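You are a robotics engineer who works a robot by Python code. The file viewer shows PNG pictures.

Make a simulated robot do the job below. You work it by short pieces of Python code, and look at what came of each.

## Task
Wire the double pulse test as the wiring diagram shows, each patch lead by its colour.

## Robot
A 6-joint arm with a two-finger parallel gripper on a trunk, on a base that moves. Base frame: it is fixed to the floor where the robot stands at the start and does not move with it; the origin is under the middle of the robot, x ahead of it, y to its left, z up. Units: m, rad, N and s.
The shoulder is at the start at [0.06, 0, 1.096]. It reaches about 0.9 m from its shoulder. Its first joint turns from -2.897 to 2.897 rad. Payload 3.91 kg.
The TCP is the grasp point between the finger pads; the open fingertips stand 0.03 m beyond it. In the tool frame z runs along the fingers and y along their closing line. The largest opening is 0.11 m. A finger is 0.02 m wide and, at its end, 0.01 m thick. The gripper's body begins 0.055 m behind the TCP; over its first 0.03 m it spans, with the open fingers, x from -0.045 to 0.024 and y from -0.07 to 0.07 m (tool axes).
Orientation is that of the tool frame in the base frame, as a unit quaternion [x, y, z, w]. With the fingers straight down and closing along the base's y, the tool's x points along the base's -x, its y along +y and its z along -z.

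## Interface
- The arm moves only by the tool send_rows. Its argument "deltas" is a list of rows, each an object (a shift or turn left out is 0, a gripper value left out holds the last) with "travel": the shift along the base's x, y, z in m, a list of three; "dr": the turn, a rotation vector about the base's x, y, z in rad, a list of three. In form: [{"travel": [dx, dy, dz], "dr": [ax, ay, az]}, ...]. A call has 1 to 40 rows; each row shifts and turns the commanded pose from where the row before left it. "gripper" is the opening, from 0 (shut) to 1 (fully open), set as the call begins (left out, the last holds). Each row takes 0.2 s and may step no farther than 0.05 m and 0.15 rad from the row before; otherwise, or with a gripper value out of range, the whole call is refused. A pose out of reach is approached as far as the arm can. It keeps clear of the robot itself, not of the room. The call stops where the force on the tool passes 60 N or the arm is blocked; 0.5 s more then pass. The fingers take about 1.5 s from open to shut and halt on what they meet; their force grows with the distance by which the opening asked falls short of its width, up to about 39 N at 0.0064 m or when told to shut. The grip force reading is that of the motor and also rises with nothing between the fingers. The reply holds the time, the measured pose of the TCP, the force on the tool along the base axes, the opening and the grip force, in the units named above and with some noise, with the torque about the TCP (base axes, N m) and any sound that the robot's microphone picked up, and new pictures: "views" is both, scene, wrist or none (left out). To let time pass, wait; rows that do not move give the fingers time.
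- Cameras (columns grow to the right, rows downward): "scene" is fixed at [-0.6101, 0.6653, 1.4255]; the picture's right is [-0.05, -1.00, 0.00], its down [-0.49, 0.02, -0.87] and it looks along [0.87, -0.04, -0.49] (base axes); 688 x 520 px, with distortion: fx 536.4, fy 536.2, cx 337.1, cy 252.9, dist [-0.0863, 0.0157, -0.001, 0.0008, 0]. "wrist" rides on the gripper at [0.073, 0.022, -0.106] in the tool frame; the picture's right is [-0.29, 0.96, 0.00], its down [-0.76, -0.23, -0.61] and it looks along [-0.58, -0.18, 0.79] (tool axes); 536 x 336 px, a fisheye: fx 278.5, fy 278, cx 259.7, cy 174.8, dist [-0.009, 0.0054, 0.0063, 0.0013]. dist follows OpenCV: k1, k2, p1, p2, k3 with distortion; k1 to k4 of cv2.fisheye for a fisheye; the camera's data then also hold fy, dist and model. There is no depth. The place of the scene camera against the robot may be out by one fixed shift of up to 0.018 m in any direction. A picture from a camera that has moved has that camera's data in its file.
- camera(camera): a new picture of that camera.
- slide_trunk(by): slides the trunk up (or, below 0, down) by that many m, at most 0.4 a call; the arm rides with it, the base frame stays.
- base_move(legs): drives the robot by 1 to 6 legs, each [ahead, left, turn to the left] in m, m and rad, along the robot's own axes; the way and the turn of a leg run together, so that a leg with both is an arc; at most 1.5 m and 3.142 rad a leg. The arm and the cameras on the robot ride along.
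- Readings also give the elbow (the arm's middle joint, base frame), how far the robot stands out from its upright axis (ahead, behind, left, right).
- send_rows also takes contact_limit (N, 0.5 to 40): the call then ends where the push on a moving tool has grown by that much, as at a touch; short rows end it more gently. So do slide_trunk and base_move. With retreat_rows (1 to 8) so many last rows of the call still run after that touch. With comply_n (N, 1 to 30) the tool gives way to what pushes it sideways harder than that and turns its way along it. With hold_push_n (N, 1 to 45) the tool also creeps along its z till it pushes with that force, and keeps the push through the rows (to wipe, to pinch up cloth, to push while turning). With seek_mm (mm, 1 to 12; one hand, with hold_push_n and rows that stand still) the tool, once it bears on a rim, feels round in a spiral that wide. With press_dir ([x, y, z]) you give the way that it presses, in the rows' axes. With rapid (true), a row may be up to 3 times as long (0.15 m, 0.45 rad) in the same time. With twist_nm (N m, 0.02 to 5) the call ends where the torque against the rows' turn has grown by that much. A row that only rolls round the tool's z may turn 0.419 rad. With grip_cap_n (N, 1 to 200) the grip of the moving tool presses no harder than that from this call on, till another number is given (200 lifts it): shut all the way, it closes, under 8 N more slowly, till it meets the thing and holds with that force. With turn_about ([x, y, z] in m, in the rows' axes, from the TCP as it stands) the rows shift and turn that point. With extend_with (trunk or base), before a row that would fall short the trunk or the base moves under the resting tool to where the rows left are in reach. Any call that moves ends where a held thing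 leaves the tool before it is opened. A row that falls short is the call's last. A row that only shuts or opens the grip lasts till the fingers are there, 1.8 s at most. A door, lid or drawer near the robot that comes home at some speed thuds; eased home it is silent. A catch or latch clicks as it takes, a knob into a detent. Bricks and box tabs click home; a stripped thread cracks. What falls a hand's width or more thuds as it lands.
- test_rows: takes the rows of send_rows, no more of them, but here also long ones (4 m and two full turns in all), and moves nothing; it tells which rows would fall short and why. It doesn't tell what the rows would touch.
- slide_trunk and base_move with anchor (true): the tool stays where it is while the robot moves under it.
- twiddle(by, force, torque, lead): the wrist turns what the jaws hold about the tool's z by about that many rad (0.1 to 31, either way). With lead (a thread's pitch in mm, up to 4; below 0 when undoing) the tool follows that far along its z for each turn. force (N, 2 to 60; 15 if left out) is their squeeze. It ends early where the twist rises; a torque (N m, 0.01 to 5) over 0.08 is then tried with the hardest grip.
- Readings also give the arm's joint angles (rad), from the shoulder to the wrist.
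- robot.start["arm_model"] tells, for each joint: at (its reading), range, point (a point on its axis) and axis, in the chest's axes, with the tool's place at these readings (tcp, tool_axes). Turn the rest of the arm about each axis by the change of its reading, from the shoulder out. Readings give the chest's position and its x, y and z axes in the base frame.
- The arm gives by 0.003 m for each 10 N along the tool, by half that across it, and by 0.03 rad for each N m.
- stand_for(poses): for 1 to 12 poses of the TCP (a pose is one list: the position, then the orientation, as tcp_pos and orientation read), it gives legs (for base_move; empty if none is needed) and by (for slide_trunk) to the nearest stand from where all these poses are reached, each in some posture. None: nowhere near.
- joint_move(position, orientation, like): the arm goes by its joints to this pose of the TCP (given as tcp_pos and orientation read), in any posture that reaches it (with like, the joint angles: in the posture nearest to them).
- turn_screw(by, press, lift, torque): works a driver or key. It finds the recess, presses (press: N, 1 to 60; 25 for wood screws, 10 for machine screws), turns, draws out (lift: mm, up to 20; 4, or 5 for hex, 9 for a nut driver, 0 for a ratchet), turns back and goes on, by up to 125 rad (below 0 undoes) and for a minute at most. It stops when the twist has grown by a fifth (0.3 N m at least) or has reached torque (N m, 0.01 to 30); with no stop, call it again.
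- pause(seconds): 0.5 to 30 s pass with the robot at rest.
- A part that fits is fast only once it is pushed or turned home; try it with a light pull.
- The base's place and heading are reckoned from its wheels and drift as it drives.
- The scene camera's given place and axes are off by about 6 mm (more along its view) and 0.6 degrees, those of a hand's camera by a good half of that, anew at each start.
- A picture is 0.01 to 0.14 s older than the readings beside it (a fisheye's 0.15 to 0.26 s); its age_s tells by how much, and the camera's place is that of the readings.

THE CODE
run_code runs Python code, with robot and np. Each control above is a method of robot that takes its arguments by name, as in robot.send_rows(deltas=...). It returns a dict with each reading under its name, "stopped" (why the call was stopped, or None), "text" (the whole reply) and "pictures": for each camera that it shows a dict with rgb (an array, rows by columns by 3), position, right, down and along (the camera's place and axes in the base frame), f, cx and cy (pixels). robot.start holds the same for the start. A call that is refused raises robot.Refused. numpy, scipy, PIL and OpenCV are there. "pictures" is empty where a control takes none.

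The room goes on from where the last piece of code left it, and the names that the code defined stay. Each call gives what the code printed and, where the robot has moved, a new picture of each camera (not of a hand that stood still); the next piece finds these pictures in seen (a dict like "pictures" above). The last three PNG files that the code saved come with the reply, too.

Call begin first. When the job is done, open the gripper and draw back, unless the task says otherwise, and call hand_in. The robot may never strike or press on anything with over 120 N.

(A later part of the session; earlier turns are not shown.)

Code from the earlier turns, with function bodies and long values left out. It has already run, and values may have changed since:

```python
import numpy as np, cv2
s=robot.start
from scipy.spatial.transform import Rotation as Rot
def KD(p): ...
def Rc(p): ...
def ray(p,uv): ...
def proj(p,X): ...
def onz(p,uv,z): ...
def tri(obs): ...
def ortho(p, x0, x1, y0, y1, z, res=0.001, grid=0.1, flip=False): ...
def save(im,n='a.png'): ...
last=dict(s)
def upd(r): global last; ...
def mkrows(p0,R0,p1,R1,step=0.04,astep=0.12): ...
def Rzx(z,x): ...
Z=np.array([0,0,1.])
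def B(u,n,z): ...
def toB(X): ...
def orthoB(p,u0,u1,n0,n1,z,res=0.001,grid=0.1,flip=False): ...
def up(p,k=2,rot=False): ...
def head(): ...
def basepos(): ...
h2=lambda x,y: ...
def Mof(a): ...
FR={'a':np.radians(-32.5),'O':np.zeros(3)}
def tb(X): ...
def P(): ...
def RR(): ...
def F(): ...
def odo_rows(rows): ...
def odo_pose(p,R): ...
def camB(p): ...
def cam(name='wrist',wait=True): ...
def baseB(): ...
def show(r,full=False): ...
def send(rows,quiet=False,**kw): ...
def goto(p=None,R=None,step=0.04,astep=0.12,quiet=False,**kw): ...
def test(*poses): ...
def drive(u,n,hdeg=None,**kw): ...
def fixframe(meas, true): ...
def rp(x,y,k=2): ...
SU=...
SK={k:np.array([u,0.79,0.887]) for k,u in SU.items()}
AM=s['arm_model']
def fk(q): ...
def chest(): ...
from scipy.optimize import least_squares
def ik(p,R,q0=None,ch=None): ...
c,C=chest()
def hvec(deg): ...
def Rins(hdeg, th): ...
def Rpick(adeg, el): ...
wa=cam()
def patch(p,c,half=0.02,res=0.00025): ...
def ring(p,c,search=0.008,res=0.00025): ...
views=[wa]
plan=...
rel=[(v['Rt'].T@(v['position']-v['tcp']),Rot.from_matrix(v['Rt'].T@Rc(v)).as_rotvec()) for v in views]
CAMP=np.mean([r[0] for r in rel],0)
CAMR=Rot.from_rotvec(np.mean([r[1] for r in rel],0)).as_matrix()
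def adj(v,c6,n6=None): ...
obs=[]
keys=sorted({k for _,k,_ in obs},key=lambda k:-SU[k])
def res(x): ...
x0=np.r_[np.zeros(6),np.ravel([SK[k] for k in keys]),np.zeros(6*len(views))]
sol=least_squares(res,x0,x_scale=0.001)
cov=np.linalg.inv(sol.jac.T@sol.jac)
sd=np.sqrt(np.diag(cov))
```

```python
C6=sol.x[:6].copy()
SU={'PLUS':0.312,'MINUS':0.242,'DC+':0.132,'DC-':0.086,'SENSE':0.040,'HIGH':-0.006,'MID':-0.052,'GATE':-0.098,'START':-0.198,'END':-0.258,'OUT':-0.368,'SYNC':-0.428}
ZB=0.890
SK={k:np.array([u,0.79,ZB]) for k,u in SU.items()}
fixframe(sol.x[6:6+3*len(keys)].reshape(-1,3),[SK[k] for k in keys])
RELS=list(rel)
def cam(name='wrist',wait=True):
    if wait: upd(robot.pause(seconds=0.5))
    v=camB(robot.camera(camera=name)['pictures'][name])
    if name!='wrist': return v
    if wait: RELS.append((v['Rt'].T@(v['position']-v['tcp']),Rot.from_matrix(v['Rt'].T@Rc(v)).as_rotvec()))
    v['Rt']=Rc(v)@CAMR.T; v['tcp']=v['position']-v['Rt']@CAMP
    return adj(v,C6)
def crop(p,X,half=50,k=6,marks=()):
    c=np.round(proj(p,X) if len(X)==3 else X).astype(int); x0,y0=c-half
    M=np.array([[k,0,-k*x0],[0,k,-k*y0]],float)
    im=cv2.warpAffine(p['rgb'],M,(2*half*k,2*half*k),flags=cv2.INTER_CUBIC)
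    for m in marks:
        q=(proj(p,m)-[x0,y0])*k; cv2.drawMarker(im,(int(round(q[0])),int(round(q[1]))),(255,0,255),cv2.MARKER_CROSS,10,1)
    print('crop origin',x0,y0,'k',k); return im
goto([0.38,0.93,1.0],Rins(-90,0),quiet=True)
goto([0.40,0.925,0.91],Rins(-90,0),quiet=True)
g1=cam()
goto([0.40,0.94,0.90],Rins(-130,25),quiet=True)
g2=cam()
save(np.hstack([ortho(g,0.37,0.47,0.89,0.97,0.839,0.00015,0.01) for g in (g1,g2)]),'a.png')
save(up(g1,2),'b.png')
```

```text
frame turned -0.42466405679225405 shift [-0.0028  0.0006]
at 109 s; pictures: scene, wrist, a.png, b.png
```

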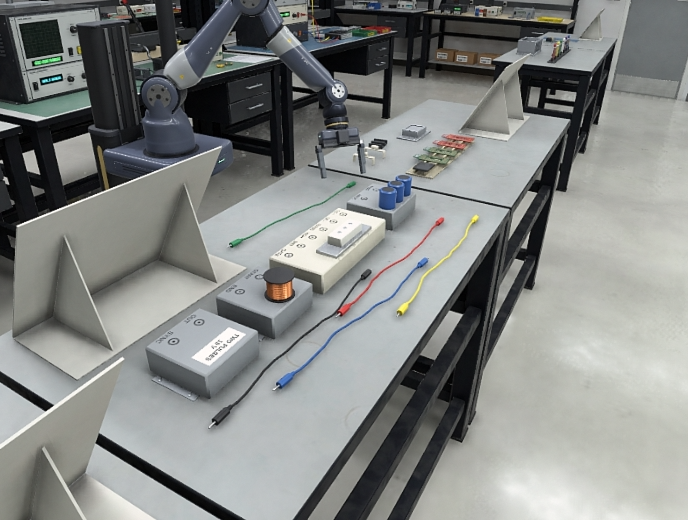

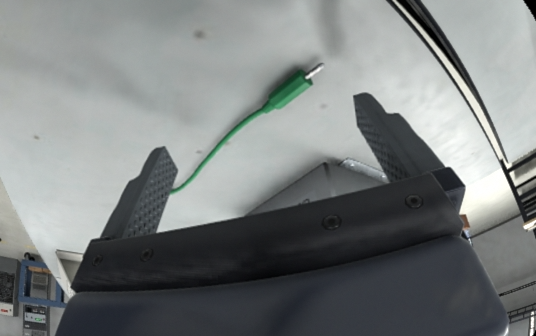

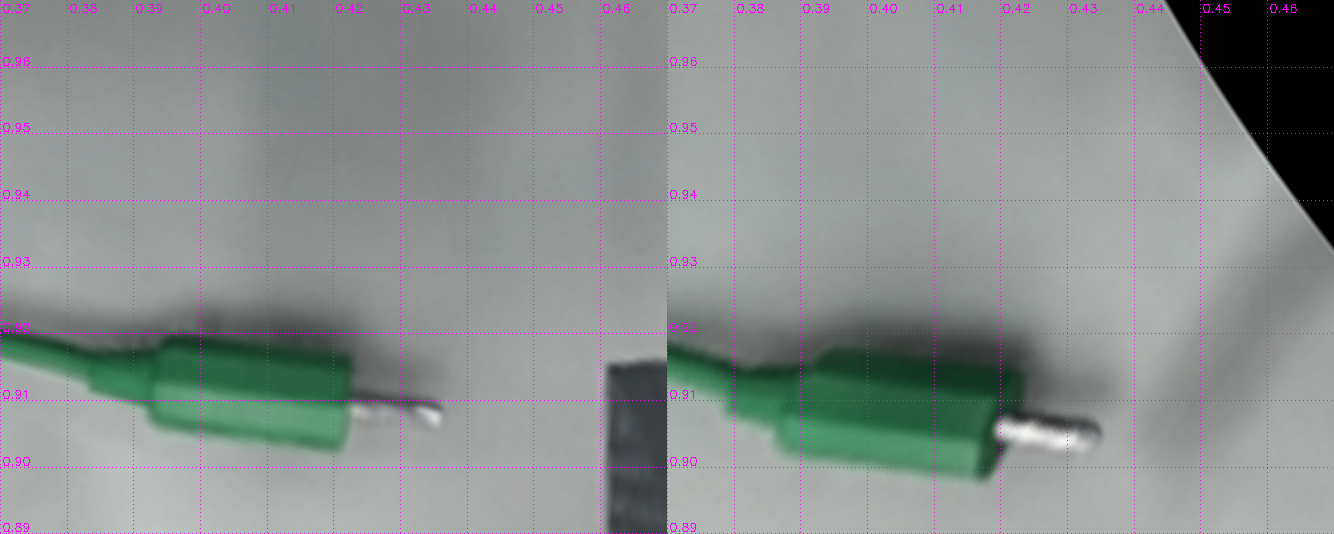

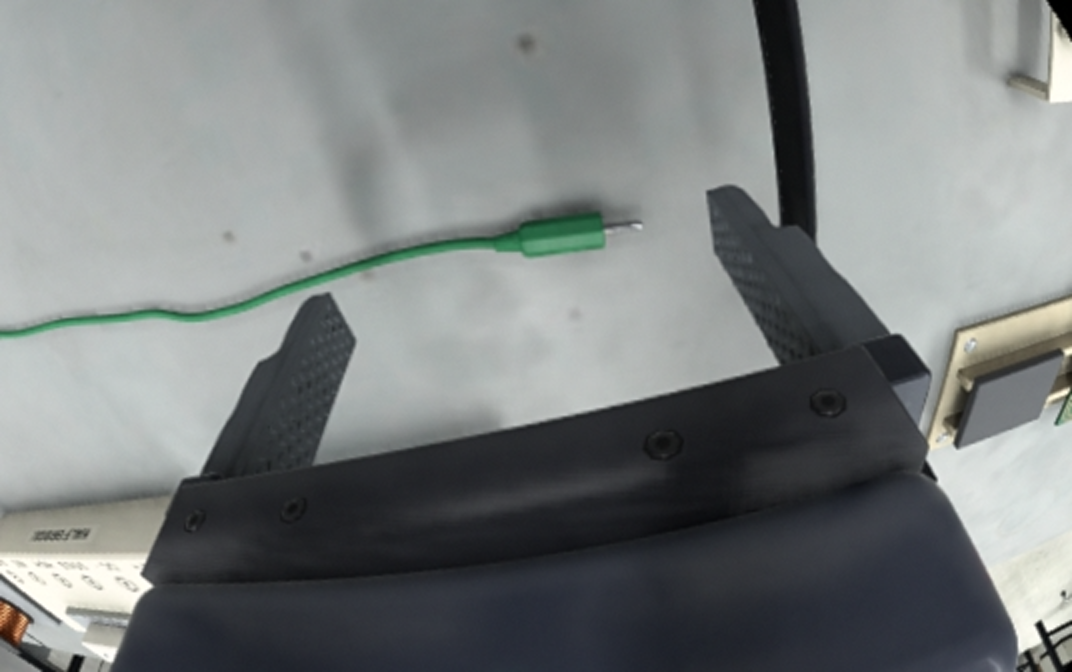

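```python
print(tri([(g1,proj(g1,[0.4362,0.9078,0.839])),(g2,proj(g2,[0.4352,0.9048,0.839]))]))
print('spots',tri([(g1,h2(526,43)),(g2,(200,34))]),tri([(g1,h2(574,314)),(g2,(323,105))]))
def toolcam(v):
    q=dict(v); Rt=v['Rt']; q['position']=Rt.T@(v['position']-v['tcp'])
    for k in ('right','down','along'): q[k]=Rt.T@v[k]
    return q
TC=toolcam(g1); print(TC['position'])
def ony(uv,y):
    d=ray(TC,uv);o=TC['position']; return o+d*(y-o[1])/d[1]
for q in [(328,293),(355,341),(312,466),(246,474)]: print(ony(h2(*q),-0.055))
for q in [(708,191),(714,250),(780,362),(815,357)]: print(ony(h2(*q),0.055))
save(np.hstack([crop(g1,(165,180),60,5),crop(g1,(385,130),60,5)]))
```

```text
(array([0.4363, 0.9085, 0.8423]), [array([0.9, 1. ]), array([-1.5, -0.5])])
spots (array([0.4146, 0.9784, 0.836 ]), [array([0.6, 0.9]), array([-1.2, -0.2])]) (array([0.404 , 0.8739, 0.8356]), [array([0.8, 0.9]), array([-1.2, -0.4])])
[ 0.0729  0.0229 -0.1076]
[ 0.0105 -0.055   0.0267]
[-0.0081 -0.055   0.0269]
[-0.0089 -0.055  -0.0235]
[ 0.0095 -0.055  -0.0416]
[0.0124 0.055  0.0234]
[-0.0066  0.055   0.0254]
[-0.006  0.055 -0.025]
[ 0.0092  0.055  -0.0418]
crop origin 105 120 k 5
crop origin 325 70 k 5
at 109 s; pictures: a.png
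```

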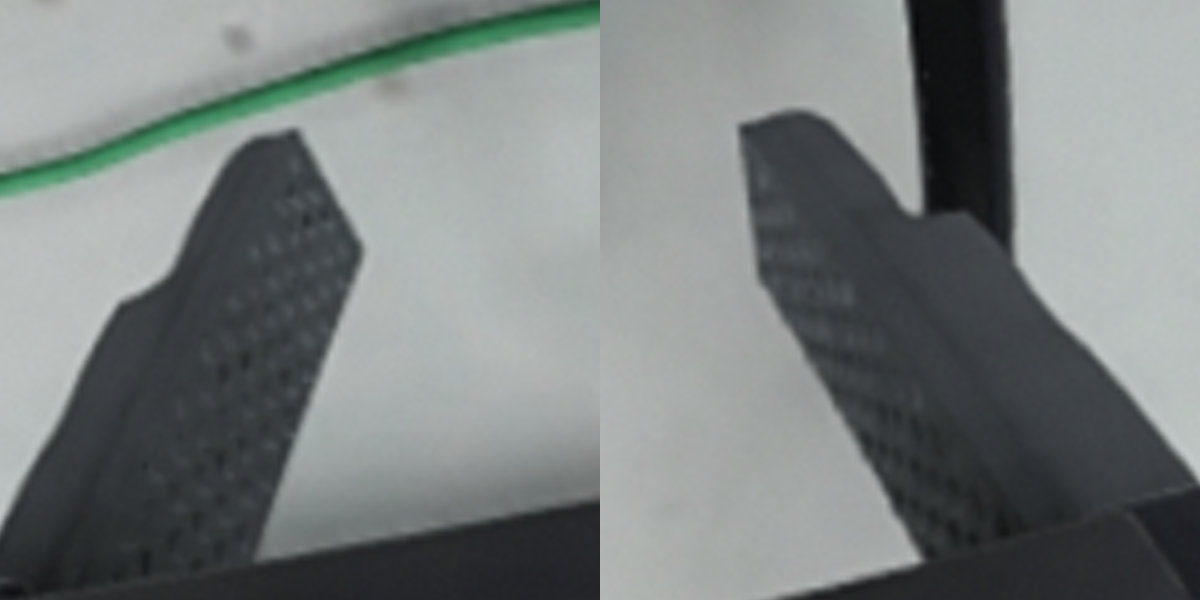

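```python
ZT=0.835; ZA=0.8415; EL=35
def pickpose(f,adeg,el=EL,back=0.017,clear=0.001):
    R=Rpick(adeg,el); c=np.array([f[0],f[1],ZT+clear])-back*hvec(adeg)
    return c-R@np.array([-0.01,0,0.03]),R
pp,Rp=pickpose([0.4222,0.9105],-6.3)
q,e,pts=ik(pp,Rp); print(q,e,'\n',pts)
goto(P()+[0,0,0.08],quiet=True)
seq=[([0.39,0.93,0.98],Rpick(-6.3,90)),(pp+[0,0,0.08],Rp),(pp,Rp)]
test(*seq)
goto(*seq[0],gripper=0.3,quiet=True); goto(*seq[1],quiet=True); goto(pp+[0,0,0.03],Rp)
g=cam(); save(ortho(g,0.37,0.47,0.87,0.95,ZA,0.00015,0.01),'a.png')
```

```text
[-0.0336  1.1455  0.      1.3976  1.2968  1.0026  0.7231] 6.903285839677736e-10 
 [[0.2049 1.4165 0.9305]
 [0.205  1.4163 1.0961]
 [0.2081 1.317  1.1411]
 [0.2148 1.0973 1.2735]
 [0.2158 1.0615 1.1678]
 [0.2197 0.9329 0.979 ]
 [0.2766 0.9266 0.9388]]
every row is in reach
t 116.2 p [0.387  0.916  0.8901] z [ 0.816 -0.093 -0.571] x [ 0.567 -0.067  0.821] F [ 0.   0.4 -0.4] T [0.02, -0.01, -0.02] open 0.0331 grip 0.0 stop None
   J [-0.031, 1.073, 0.0, 1.428, 1.274, 1.018, 0.77] base [0.2092 1.4778] -90.4 trunk [-0.536, 0.054]
at 117 s; pictures: scene, wrist, a.png
```

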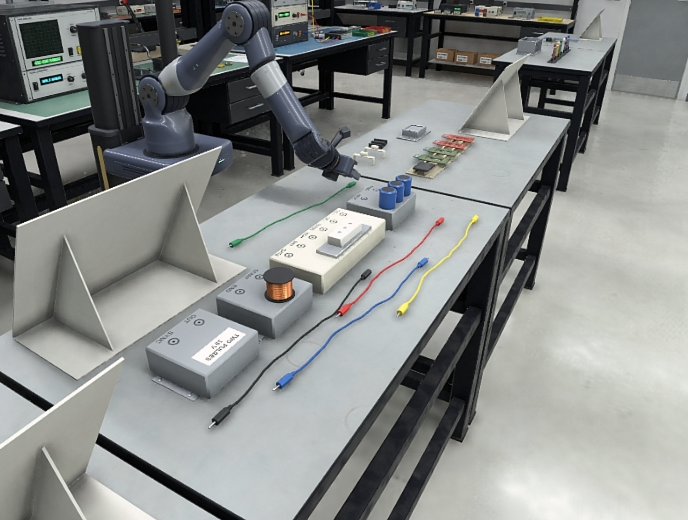

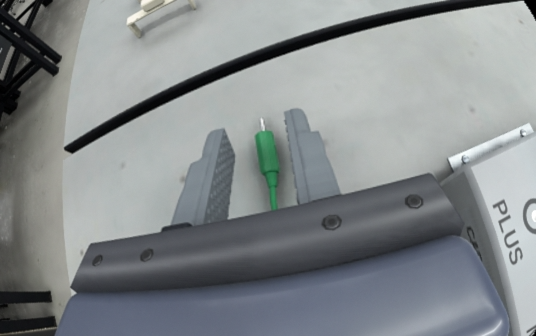

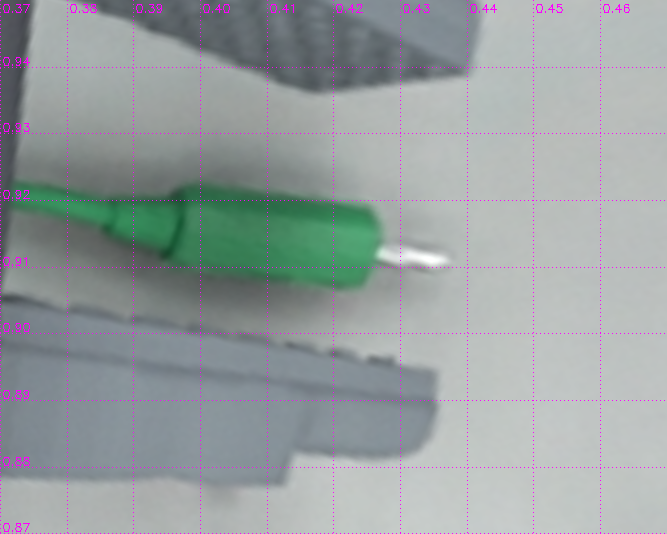

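```python
pp,Rp=pickpose([0.4228,0.9128],-6.3)
goto(pp+[0,0,0.008],Rp)
r=send([{'travel':[0,0,-0.001]}]*16,contact_limit=3)
print('expected touch z',pp[2]-0.001)
g=cam(); print(g['tcp'],F(),last['text'][-60:])
```

```text
t 117.3 p [0.3859 0.9147 0.8705] z [ 0.815 -0.091 -0.572] x [ 0.568 -0.066  0.82 ] F [0. 0. 0.] T [-0.01, 0.0, 0.01] open 0.0331 grip 0.0 stop None
   J [-0.031, 1.122, 0.0, 1.414, 1.293, 1.007, 0.731] base [0.2092 1.4778] -90.4 trunk [-0.536, 0.054]
t 119.2 p [0.3858 0.916  0.8655] z [ 0.815 -0.091 -0.572] x [ 0.568 -0.066  0.82 ] F [ 0.3 -0.1  0.3] T [0.03, 0.01, 0.01] open 0.0331 grip 0.0 stop stopped in row 7: the force on the tool changed by as much as was asked; the commanded pose now lies on the row's line, as far along as the tool got
   J [-0.031, 1.133, 0.0, 1.41, 1.299, 1.005, 0.724] base [0.2092 1.4778] -90.4 trunk [-0.537, 0.053]
   >> stopped in row 7: the force on the tool changed by as much as was asked; the commanded pose now lies on the row's line, as far along as the tool got
expected touch z 0.8603988135334213
[0.3848 0.9172 0.8654] [ 0.2407 -0.2051 -0.1   ] .0011], [0.8544, -0.5196, -0.0006], [-0.0001, -0.0012, 1.0]]
at 120 s; pictures: scene, wrist
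```

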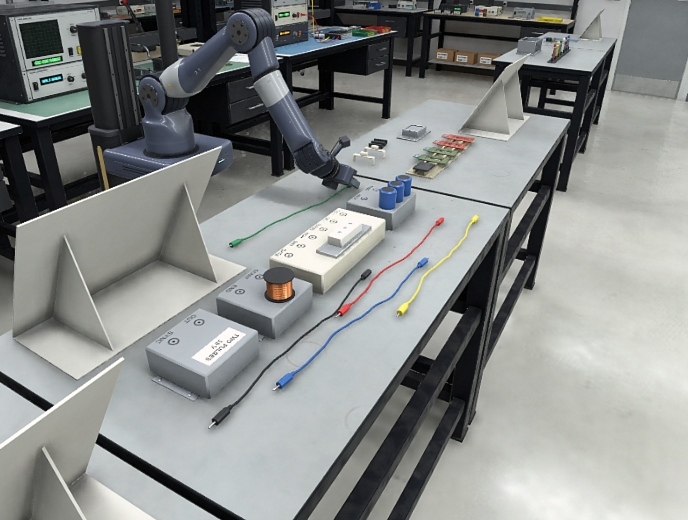

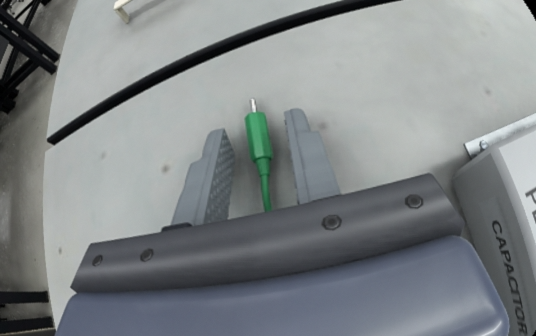

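```python
def mf(sec=0.5):
    r=upd(robot.pause(seconds=sec)); return Mof(FR['a'])@np.array(r['mean force'])
for i in range(8):
    send([{'travel':[0,0,-0.0005]}],quiet=True)
    f_=mf(); print(P(),f_,Mof(FR['a'])@np.array(last['torque']))
    if f_[2]>3: break
```

```text
[0.386  0.9159 0.8656] [0.198  0.3298 0.23  ] [-0.0309 -0.0069  0.    ]
[0.3859 0.916  0.8656] [-0.0362 -0.5592  0.    ] [-0.0137  0.0034  0.01  ]
[0.3859 0.916  0.8654] [0.0637 0.5524 2.4   ] [-0.0651 -0.0276  0.    ]
[0.3859 0.916  0.8654] [0.2967 0.6113 2.86  ] [-0.0291 -0.0292  0.03  ]
[0.3858 0.916  0.8654] [0.3298 0.4211 5.08  ] [-0.051  -0.1476  0.02  ]
at 124 s; pictures: scene, wrist
```

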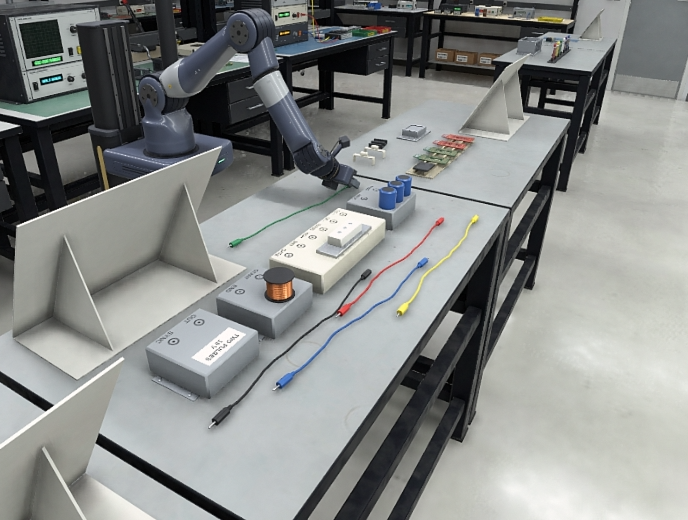

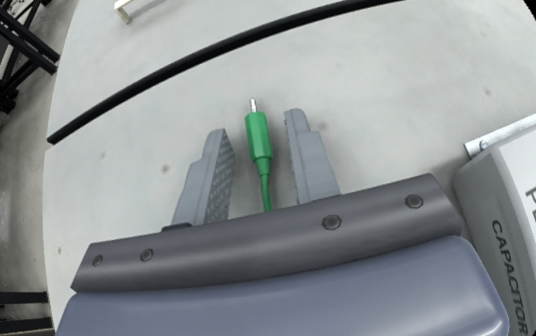

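```python
send([{'travel':[0,0,0.003]}],quiet=True)
ga=cam(); p0=P().copy()
goto(p0+[0,0,0.03],Rp,quiet=True); gb=cam()
goto(p0+[0,0.04,0.03],Rp,quiet=True); gc=cam()
goto(p0+[0.0,0.0,0.03],Rp,quiet=True)
def planez(va,vb,c,half=0.008,zs=np.arange(0.825,0.852,0.0005)):
    sc=[]
    for z in zs:
        X=onz(va,proj(va,c),z); a=patch(va,X,half)[0].astype(float).mean(2); b=patch(vb,X,half)[0].astype(float).mean(2)
        a=cv2.GaussianBlur(a,(0,0),2);b=cv2.GaussianBlur(b,(0,0),2);a-=a.mean();b-=b.mean(); sc.append((a*b).sum()/np.sqrt((a*a).sum()*(b*b).sum()))
    return zs[np.argmax(sc)].round(4),round(max(sc),2)
for uv in [(165,169),(322,126),(103,155),(200,76),(350,21),(253,104)]:
    c=onz(ga,uv,0.837); print(uv,c,planez(ga,gb,c),planez(ga,gc,c),planez(gb,gc,c))
save(np.hstack([ortho(g,0.385,0.445,0.885,0.945,ZA,0.00015,0.01) for g in (ga,gb,gc)]),'a.png')
```

```text
(165, 169) [0.4163 0.9811 0.837 ] (np.float64(0.852), np.float64(0.39)) (np.float64(0.825), np.float64(0.02)) (np.float64(0.852), np.float64(-0.37))
(322, 126) [0.4061 0.8781 0.837 ] (np.float64(0.852), np.float64(0.79)) (np.float64(0.842), np.float64(0.42)) (np.float64(0.8485), np.float64(0.4))
(103, 155) [0.45   1.0372 0.837 ] (np.float64(0.8395), np.float64(0.59)) (np.float64(0.8395), np.float64(0.91)) (np.float64(0.845), np.float64(0.89))
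(200, 76) [0.4786 0.9432 0.837 ] (np.float64(0.852), np.float64(0.23)) (np.float64(0.852), np.float64(0.24)) (np.float64(0.852), np.float64(0.32))
(350, 21) [0.4807 0.8244 0.837 ] (np.float64(0.848), np.float64(0.59)) (np.float64(0.8505), np.float64(0.44)) (np.float64(0.843), np.float64(0.72))
(253, 104) [0.4373 0.9127 0.837 ] (np.float64(0.852), np.float64(0.79)) (np.float64(0.844), np.float64(0.86)) (np.float64(0.8465), np.float64(0.81))
at 128 s; pictures: scene, wrist, a.png
```

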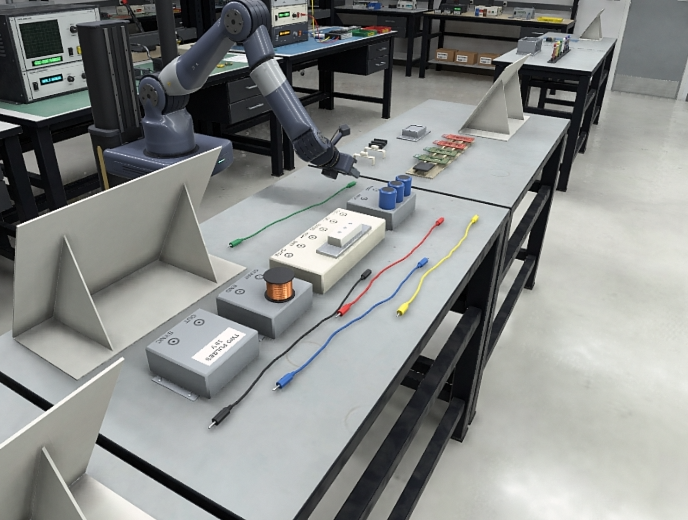

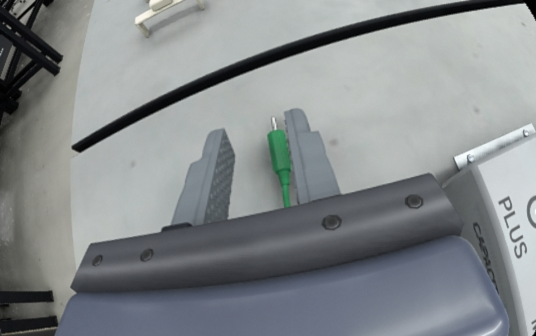

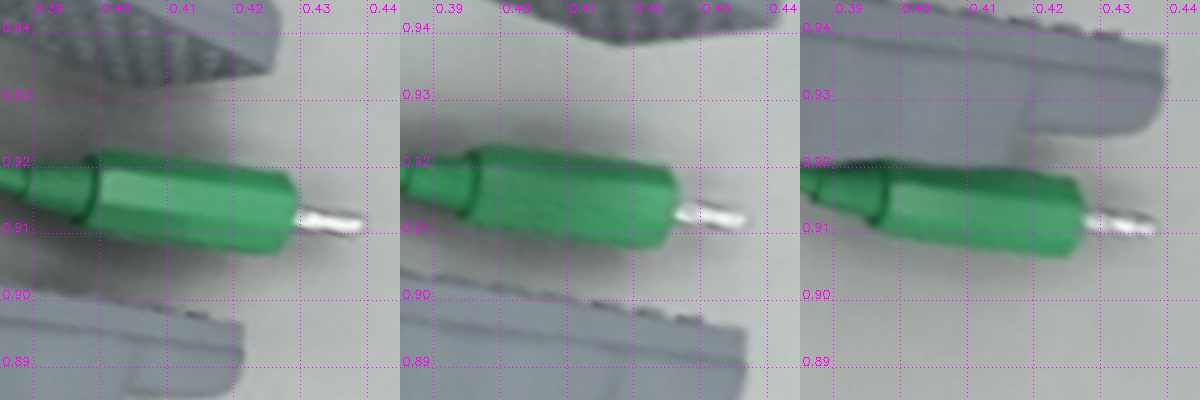

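```python
for i in range(5):
    r=robot.camera(camera='wrist'); v=r['pictures']['wrist']
    r2=robot.pause(seconds=0.5)
    print(v['position'],v['along'],r.get('tcp_pos'),r2['tcp_pos'],r2['orientation'],r2['chest position'],r2['robot x, y, heading'])
print(r['text'])
print(np.array(RELS)[:,0]*1000)
```

```text
[0.7573 0.5437 1.0156] [ 0.3564 -0.0505 -0.933 ] None [0.807, 0.5331, 0.8955] [0.841, -0.285, 0.435, 0.148] [0.9398, 1.1053, 1.0959] [0.9444, 1.1052, -2.121]
[0.7595 0.5449 1.0157] [ 0.3529 -0.0501 -0.9343] None [0.807, 0.5332, 0.8955] [0.841, -0.285, 0.435, 0.148] [0.9398, 1.1053, 1.0959] [0.9444, 1.1052, -2.121]
[0.7595 0.545  1.0157] [ 0.353  -0.0501 -0.9342] None [0.807, 0.5332, 0.8955] [0.841, -0.285, 0.435, 0.148] [0.9398, 1.1053, 1.0959] [0.9444, 1.1052, -2.121]
[0.7595 0.545  1.0157] [ 0.353  -0.0501 -0.9342] None [0.807, 0.5332, 0.8955] [0.841, -0.285, 0.435, 0.148] [0.9398, 1.1053, 1.0959] [0.9444, 1.1052, -2.121]
[0.7595 0.545  1.0157] [ 0.3531 -0.05   -0.9342] None [0.807, 0.5332, 0.8955] [0.841, -0.285, 0.435, 0.148] [0.9398, 1.1053, 1.0959] [0.9444, 1.1052, -2.121]
taken
[[  72.2124   21.1554 -106.2134]
 [  73.1774   22.2572 -105.4314]
 [  74.225    20.7077 -104.1638]
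 [  73.4464   23.3935 -105.3417]
 [  72.2824   22.4447 -105.214 ]
 [  73.3754   21.0905 -104.6134]
 [  74.3438   22.7143 -104.1514]
 [  73.8362   21.2988 -104.9581]
 [  72.9916   23.1397 -104.8332]
 [  73.3162   21.4372 -104.6553]
 [  73.877    19.5865 -104.8718]
 [  74.1857   22.0887 -106.1829]
 [  71.8322   22.879  -107.1924]
 [  72.3362   20.9831 -105.9386]
 [  71.3009   21.9252 -103.9413]
 [  71.8022   20.8256 -106.4142]
 [  70.6696   21.1263 -104.2063]]
at 130 s; pictures: scene, wrist
```

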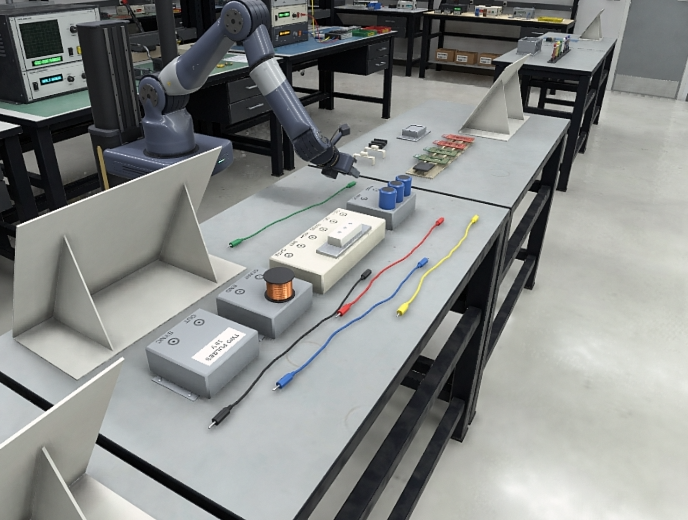

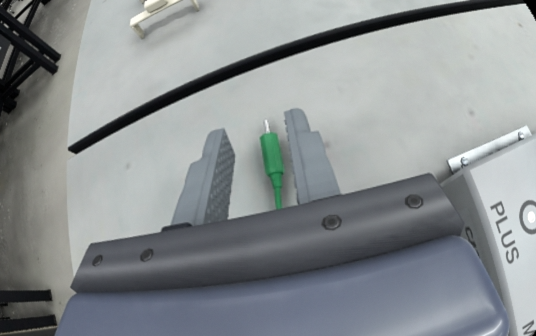

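```python
def fromtcp(v):
    q=dict(v); q['position']=v['tcp']+v['Rt']@CAMP; q['right'],q['down'],q['along']=(v['Rt']@CAMR).T; return q
for nm,vv in (('cam',views),('tcp',[fromtcp(v) for v in views])):
    def res2(x):
        vs=[adj(v,x[:6]) for v in vv]; Xs=x[6:].reshape(-1,3)
        return np.ravel([proj(vs[i],Xs[keys.index(k)])-uv for i,k,uv in obs])
    so=least_squares(res2,x0[:6+3*len(keys)],x_scale=0.001)
    print(nm,np.sqrt(np.mean(so.fun**2)),so.x[:6],so.x[6:].reshape(-1,3).mean(0))
```

```text
cam 0.45358754845565324 [ 0.002   0.0012 -0.0016 -0.0011 -0.0012 -0.0099] [0.0231 0.7892 0.89  ]
tcp 0.5465932245084508 [ 0.0001  0.0015 -0.003  -0.0041  0.0038  0.0015] [0.0243 0.7899 0.891 ]
at 130 s; pictures: none, as the robot has not moved
```

```python
ZT=0.840; ZA=0.8465
for g,t in ((ga,(0.4392,0.9110)),(gb,(0.4368,0.9122)),(gc,(0.4382,0.9107))): print(onz(g,proj(g,[t[0],t[1],0.8415]),ZA))
pp,Rp=pickpose([0.4215,0.9140],-6.3)
goto(pp+[0,0,0.006],Rp,quiet=True)
r=send([{'travel':[0,0,-0.001]}]*12,contact_limit=3)
send([{'travel':[0,0,0.0008]}],quiet=True)
gpre=cam()
send([{'travel':[0,0,0]}],gripper=0.0)
gcl=cam(); show(last)
save(np.hstack([crop(gpre,(262,140),55,5),crop(gcl,(262,140),55,5)]))
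```

```text
[0.4356 0.9106 0.8465]
[0.4339 0.9119 0.8465]
[0.4353 0.9116 0.8465]
t 133.6 p [0.3868 0.9184 0.8651] z [ 0.811 -0.092 -0.578] x [ 0.574 -0.065  0.816] F [ 0.5  0.5 -0.6] T [0.0, 0.03, 0.04] open 0.0325 grip 0.1 stop stopped in row 10: the force on the tool changed by as much as was asked; the commanded pose now lies on the row's line, as far along as the tool got
   J [-0.031, 1.126, 0.0, 1.421, 1.295, 0.997, 0.719] base [0.2092 1.4778] -90.4 trunk [-0.537, 0.053]
   >> stopped in row 10: the force on the tool changed by as much as was asked; the commanded pose now lies on the row's line, as far along as the tool got
t 135.1 p [0.3866 0.9182 0.8653] z [ 0.813 -0.088 -0.575] x [ 0.571 -0.067  0.818] F [-0.3  0.2  0.5] T [0.03, 0.01, 0.02] open 0.0108 grip 38.9 stop None
   J [-0.03, 1.129, 0.0, 1.417, 1.295, 1.005, 0.723] base [0.2092 1.4778] -90.4 trunk [-0.537, 0.053]
   >> mean force: [-0.01, -0.08, 0.22]
t 135.6 p [0.3866 0.9182 0.8653] z [ 0.813 -0.088 -0.575] x [ 0.571 -0.067  0.818] F [0.  0.1 0.3] T [0.0, 0.02, 0.01] open 0.0108 grip 39.2 stop None
   J [-0.03, 1.129, 0.0, 1.417, 1.295, 1.005, 0.723] base [0.2092 1.4778] -90.4 trunk [-0.537, 0.053]
   >> mean force: [-0.16, -0.49, 0.49]
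crop origin 207 85 k 5
crop origin 207 85 k 5
at 136 s; pictures: scene, wrist, a.png
```

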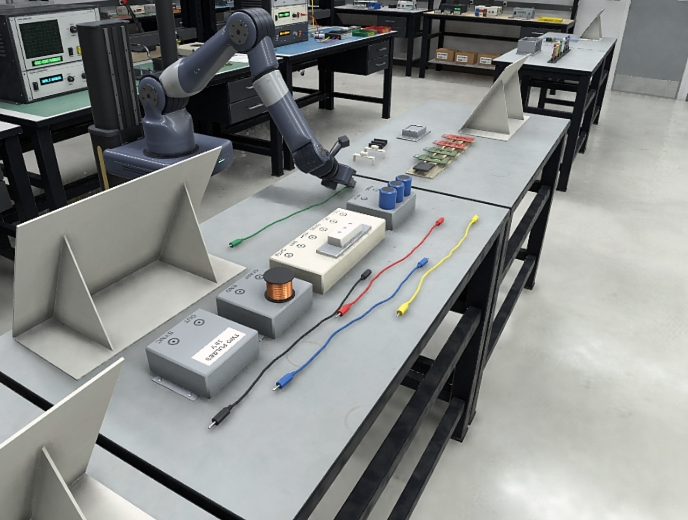

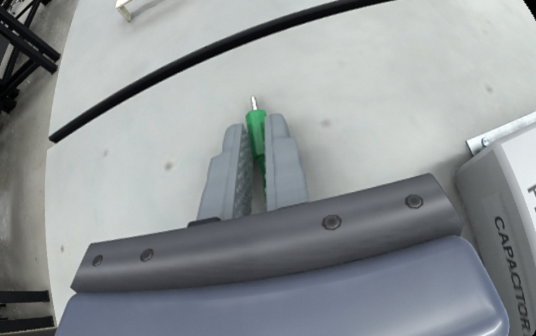

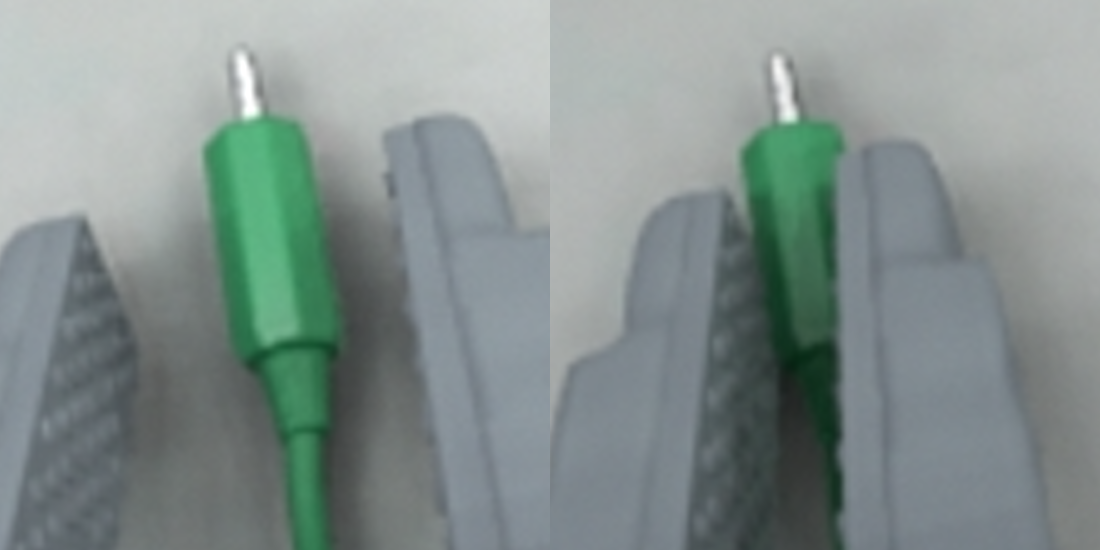

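```python
def cpx(x,y,o,k): return (o[0]+x/k,o[1]+y/k)
tip=onz(gcl,cpx(779-550,52,(207,85),5),ZA); Rt=RR()
TIP=gcl['Rt'].T@(tip-gcl['tcp']); AX=Rt.T@hvec(-6.3); print('tip',tip,'in tool',TIP,'axis',AX)
goto(P()+[-0.02,0,0.06],step=0.02,quiet=True)
gl=cam(); show(last)
save(np.hstack([crop(gcl,(262,140),55,5),crop(gl,(262,140),55,5)]))
```

```text
tip [0.436  0.9128 0.8465] in tool [0.0146 0.0007 0.0533] axis [ 0.5753 -0.0008  0.8179]
t 137.4 p [0.365  0.918  0.9256] z [ 0.813 -0.088 -0.575] x [ 0.571 -0.067  0.818] F [-0.6 -0.7  0.3] T [0.0, -0.01, -0.01] open 0.0108 grip 38.9 stop None
   J [0.014, 0.988, 0.0, 1.461, 1.21, 1.061, 0.822] base [0.2092 1.4778] -90.4 trunk [-0.537, 0.053]
   >> mean force: [0.01, -0.34, 0.06]
crop origin 207 85 k 5
crop origin 207 85 k 5
at 137 s; pictures: scene, wrist, a.png
```

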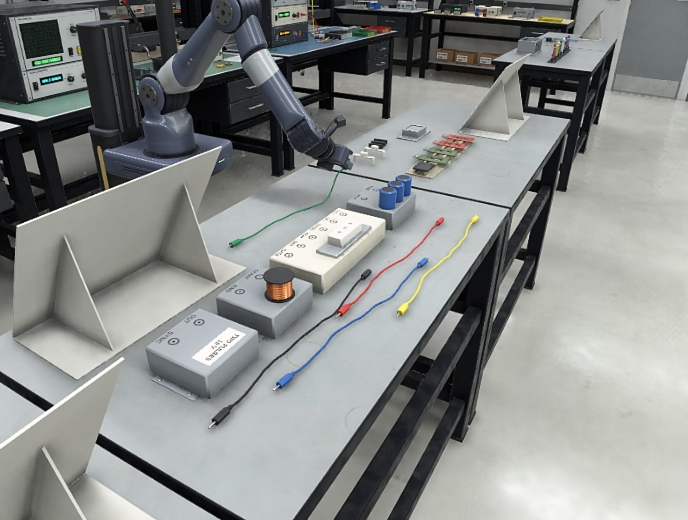

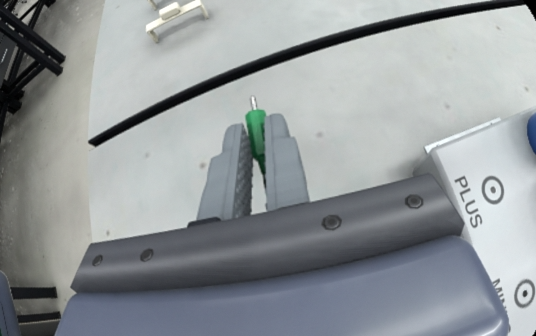

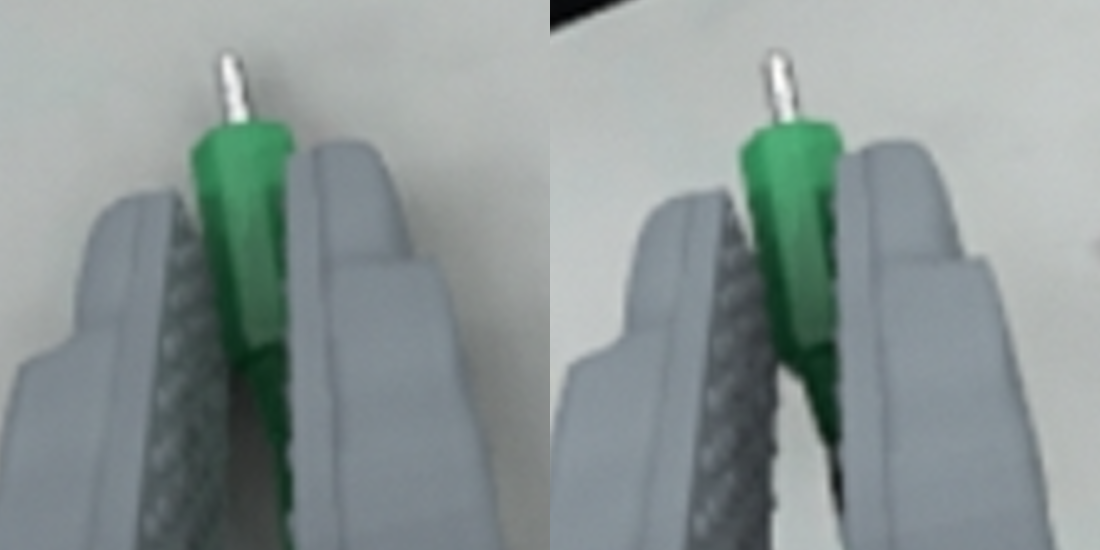

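```python
TH=np.degrees(np.arctan2(AX[0],AX[2]))
def inspose(tip,hdeg):
    R=Rins(hdeg,TH); return np.array(tip)-R@TIP,R
seq=[([0.25,0.93,0.97],Rpick(-6.3,70)),([0.12,0.92,0.99],Rins(173.7,10)),inspose([0.0,0.87,0.935],175)]
test(*seq,inspose(SK['GATE']+[0,0,0.03],175),inspose(SK['GATE']-[0,0,0.016],175))
for a in seq: goto(*a,step=0.025,astep=0.08,quiet=True)
g=cam(); show(last)
sc=cam('scene',False); save(crop(sc,(290,220),120,4))
```

```text
every row is in reach
t 143.5 p [0.0195 0.8709 0.9896] z [-0.574  0.054 -0.817] x [ 0.814 -0.075 -0.576] F [ 0.7  0.9 -0.5] T [-0.04, -0.02, 0.01] open 0.0108 grip 39.3 stop None
   J [0.12, 0.932, 0.0, 1.112, -0.674, 1.169, 1.834] base [0.2092 1.4778] -90.4 trunk [-0.537, 0.053]
   >> mean force: [-0.21, -0.31, -0.35]
crop origin 170 100 k 4
at 144 s; pictures: scene, wrist, a.png
```

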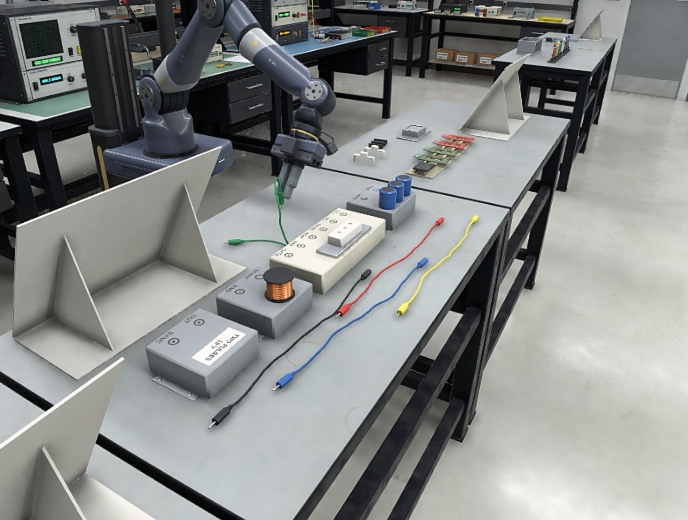

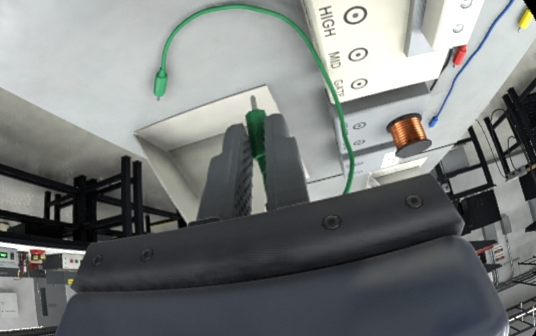

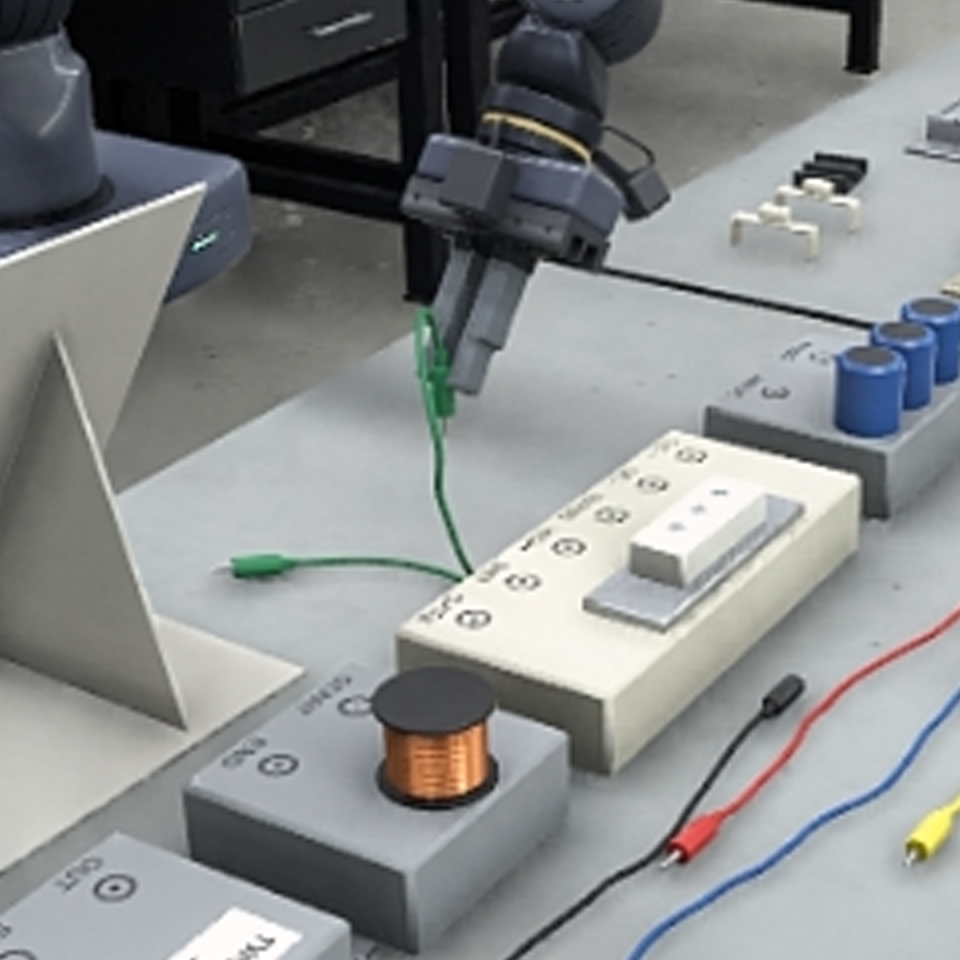

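```python
goto(*inspose([-0.02,0.785,0.94],175),step=0.02,quiet=True)
goto(*inspose(SK['GATE']+[0,0,0.03],175),step=0.02,quiet=True)
g=cam(); show(last)
print({k:(np.round((x-SK[k])[:2]*1000,1).tolist(),round(sc,2)) for k in SK for x,sc in [ring(g,SK[k])] if sc>0.6})
sc=cam('scene',False); save(np.hstack([crop(sc,(280,230),75,4),crop(g,(255,85),60,5)]))
```

```text
t 147.2 p [-0.0784  0.7872  0.9712] z [-0.576  0.052 -0.816] x [ 0.813 -0.07  -0.578] F [-0.4  0.7  0.2] T [0.01, 0.02, 0.0] open 0.0108 grip 39.0 stop None
   J [0.25, 1.255, 0.0, 0.524, -0.632, 1.307, 1.555] base [0.2092 1.4778] -90.4 trunk [-0.537, 0.053]
   >> mean force: [0.03, -0.28, -0.27]
{'GATE': ([-1.3, 1.9], 0.97)}
crop origin 205 155 k 4
crop origin 195 25 k 5
at 147 s; pictures: scene, wrist, a.png
```

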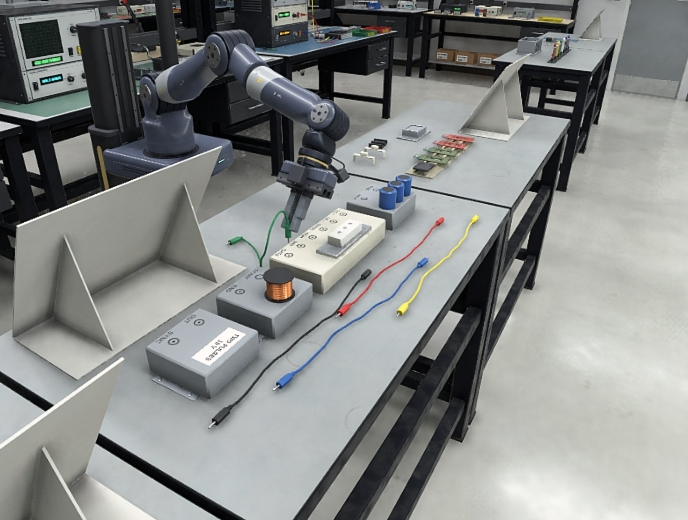

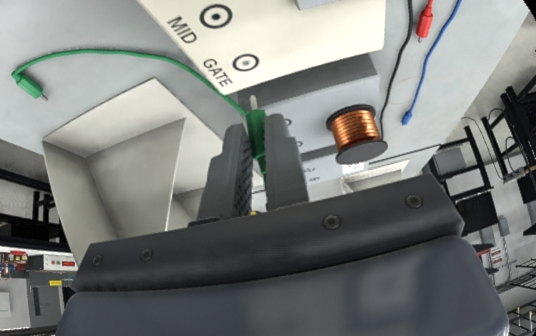

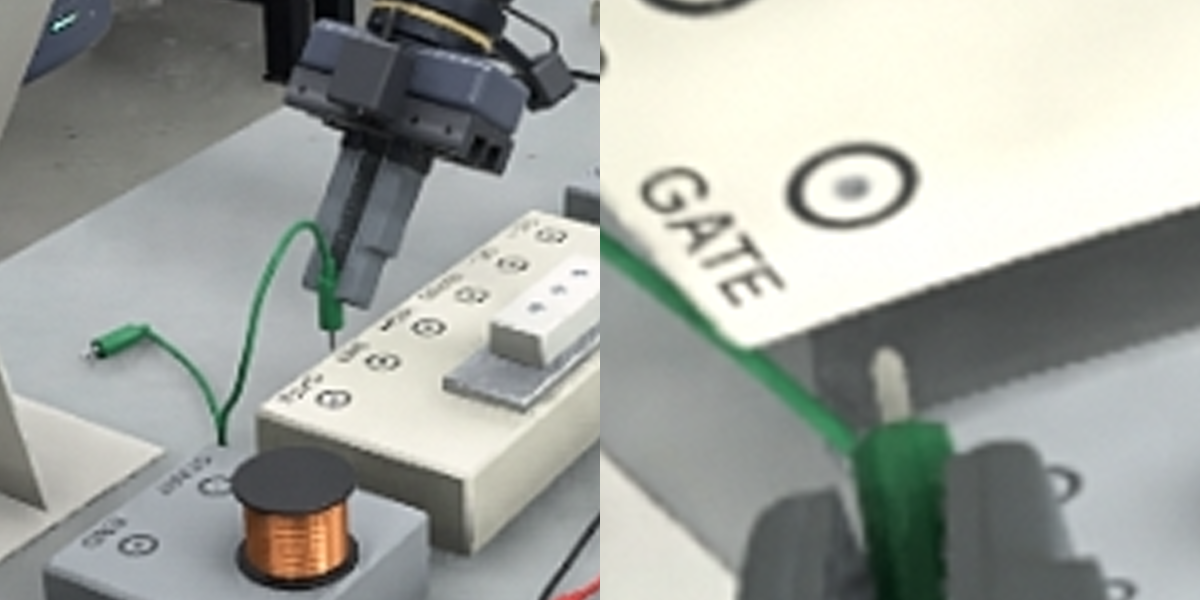

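```python
x,_=ring(g,SK['GATE'])
tipnow=g['tcp']+g['Rt']@TIP; print('tip by cam',tipnow,'ring',x)
d=x+[0,0,0.006]-tipnow
send([{'travel':d/3}]*3,quiet=True)
g=cam(); x,scv=ring(g,SK['GATE']); tipnow=g['tcp']+g['Rt']@TIP; print('tip by cam',tipnow,'ring',x,scv)
d=x-tipnow; send([{'travel':[d[0],d[1],0]}],quiet=True)
r=send([{'travel':[0,0,-0.001]}]*12,contact_limit=2.5)
g=cam(); x,scv=ring(g,SK['GATE']); tipnow=g['tcp']+g['Rt']@TIP; print('tip by cam',tipnow,'ring',x,scv,'tip by tcp',P()+RR()@TIP)
save(crop(g,(255,100),35,10))
```

```text
tip by cam [-0.0969  0.7903  0.9203] ring [-0.0993  0.7919  0.89  ]
tip by cam [-0.1007  0.7924  0.8938] ring [-0.0974  0.7901  0.89  ] 0.9117703437805176
t 151.4 p [-0.0776  0.7879  0.9405] z [-0.576  0.056 -0.815] x [ 0.812 -0.069 -0.579] F [-2.9 -0.1 -0.3] T [0.07, 0.05, 0.02] open 0.0108 grip 38.6 stop stopped in row 9: the force on the tool changed by as much as was asked; the commanded pose now lies on the row's line, as far along as the tool got
   J [0.248, 1.295, 0.0, 0.536, -0.644, 1.267, 1.592] base [0.2092 1.4778] -90.4 trunk [-0.537, 0.053]
   >> stopped in row 9: the force on the tool changed by as much as was asked; the commanded pose now lies on the row's line, as far along as the tool got
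tip by cam [-0.0974  0.7906  0.888 ] ring [-0.0976  0.7911  0.89  ] 0.819506824016571 tip by tcp [-0.0966  0.7891  0.8886]
crop origin 220 65 k 10
at 152 s; pictures: scene, wrist, a.png
```

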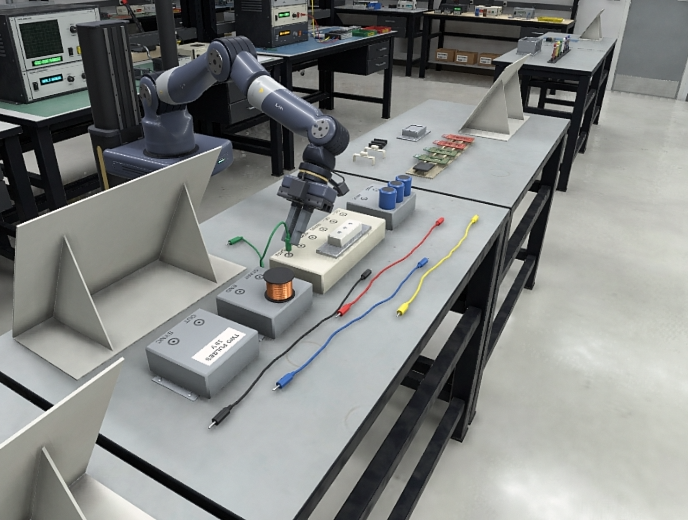

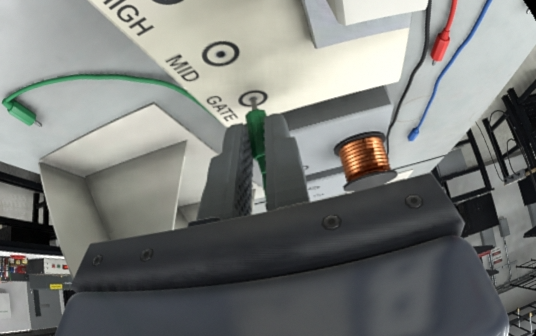

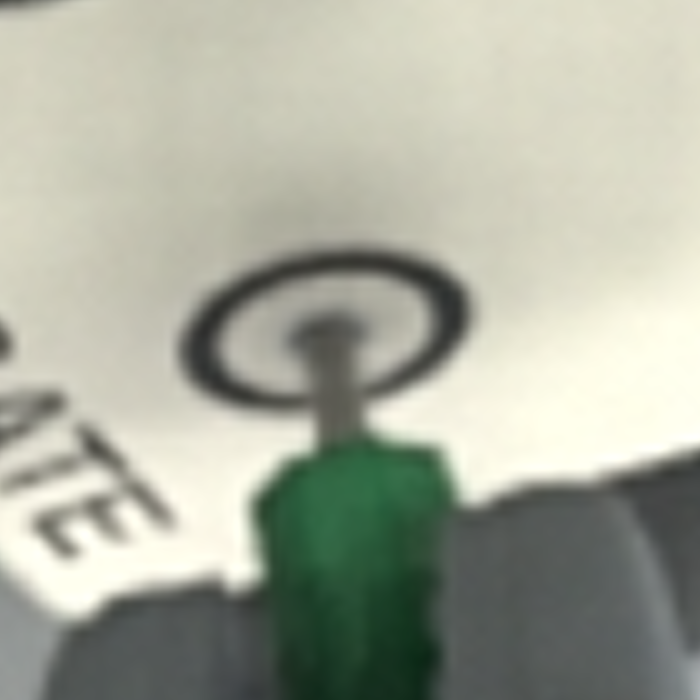

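```python
def press(nmax=30,fmax=18,step=0.001,gain=0.00012):
    for i in range(nmax):
        f_=mf()
        print(i,'tip',(P()+RR()@TIP),'F',f_.round(1),'T',(Mof(FR['a'])@np.array(last['torque'])).round(2),last['opening'],[l for l in last['text'].split('\n') if 'sound' in l or 'click' in l])
        if f_[2]>fmax: return True
        lat=np.where(np.abs(f_[:2])>1.0,f_[:2]*gain,0)
        r=send([{'travel':[lat[0],lat[1],-step]}],quiet=True)
        for l in r['text'].split('\n'):
            if 'sound' in l or 'click' in l or 'heard' in l: print('   >>',l)
    return False
press(10,14)
g=cam(); save(crop(g,(255,110),35,10))
```

```text
0 tip [-0.0966  0.7891  0.8886] F [-2.   1.3  0.4] T [ 0.07  0.12 -0.02] 0.0108 []
1 tip [-0.0965  0.789   0.8885] F [-2.3  1.3  1.7] T [ 0.1   0.14 -0.03] 0.0108 []
2 tip [-0.0963  0.7899  0.8878] F [-2.   0.8  2.4] T [ 0.06  0.14 -0.04] 0.0106 []
3 tip [-0.0974  0.79    0.8863] F [-1.9  0.1  3. ] T [-0.01  0.13  0.02] 0.0107 []
4 tip [-0.0974  0.79    0.8861] F [-1.3  0.1  3.8] T [0.02 0.16 0.03] 0.0107 []
5 tip [-0.0966  0.7898  0.8843] F [-1.8  0.1  2.9] T [-0.   0.1  0. ] 0.0107 []
6 tip [-0.0966  0.7895  0.8843] F [0.2 1.3 3.3] T [ 0.05  0.05 -0.02] 0.0106 []
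7 tip [-0.0977  0.789   0.8828] F [-0.   0.9  4.8] T [ 0.08  0.08 -0.04] 0.0108 []
8 tip [-0.0977  0.7889  0.8824] F [0.  1.  5.4] T [ 0.07  0.09 -0.04] 0.0106 []
9 tip [-0.0978  0.789   0.8824] F [0.1 1.2 5.8] T [ 0.07  0.1  -0.04] 0.0108 []
crop origin 220 75 k 10
at 162 s; pictures: scene, wrist, a.png
```

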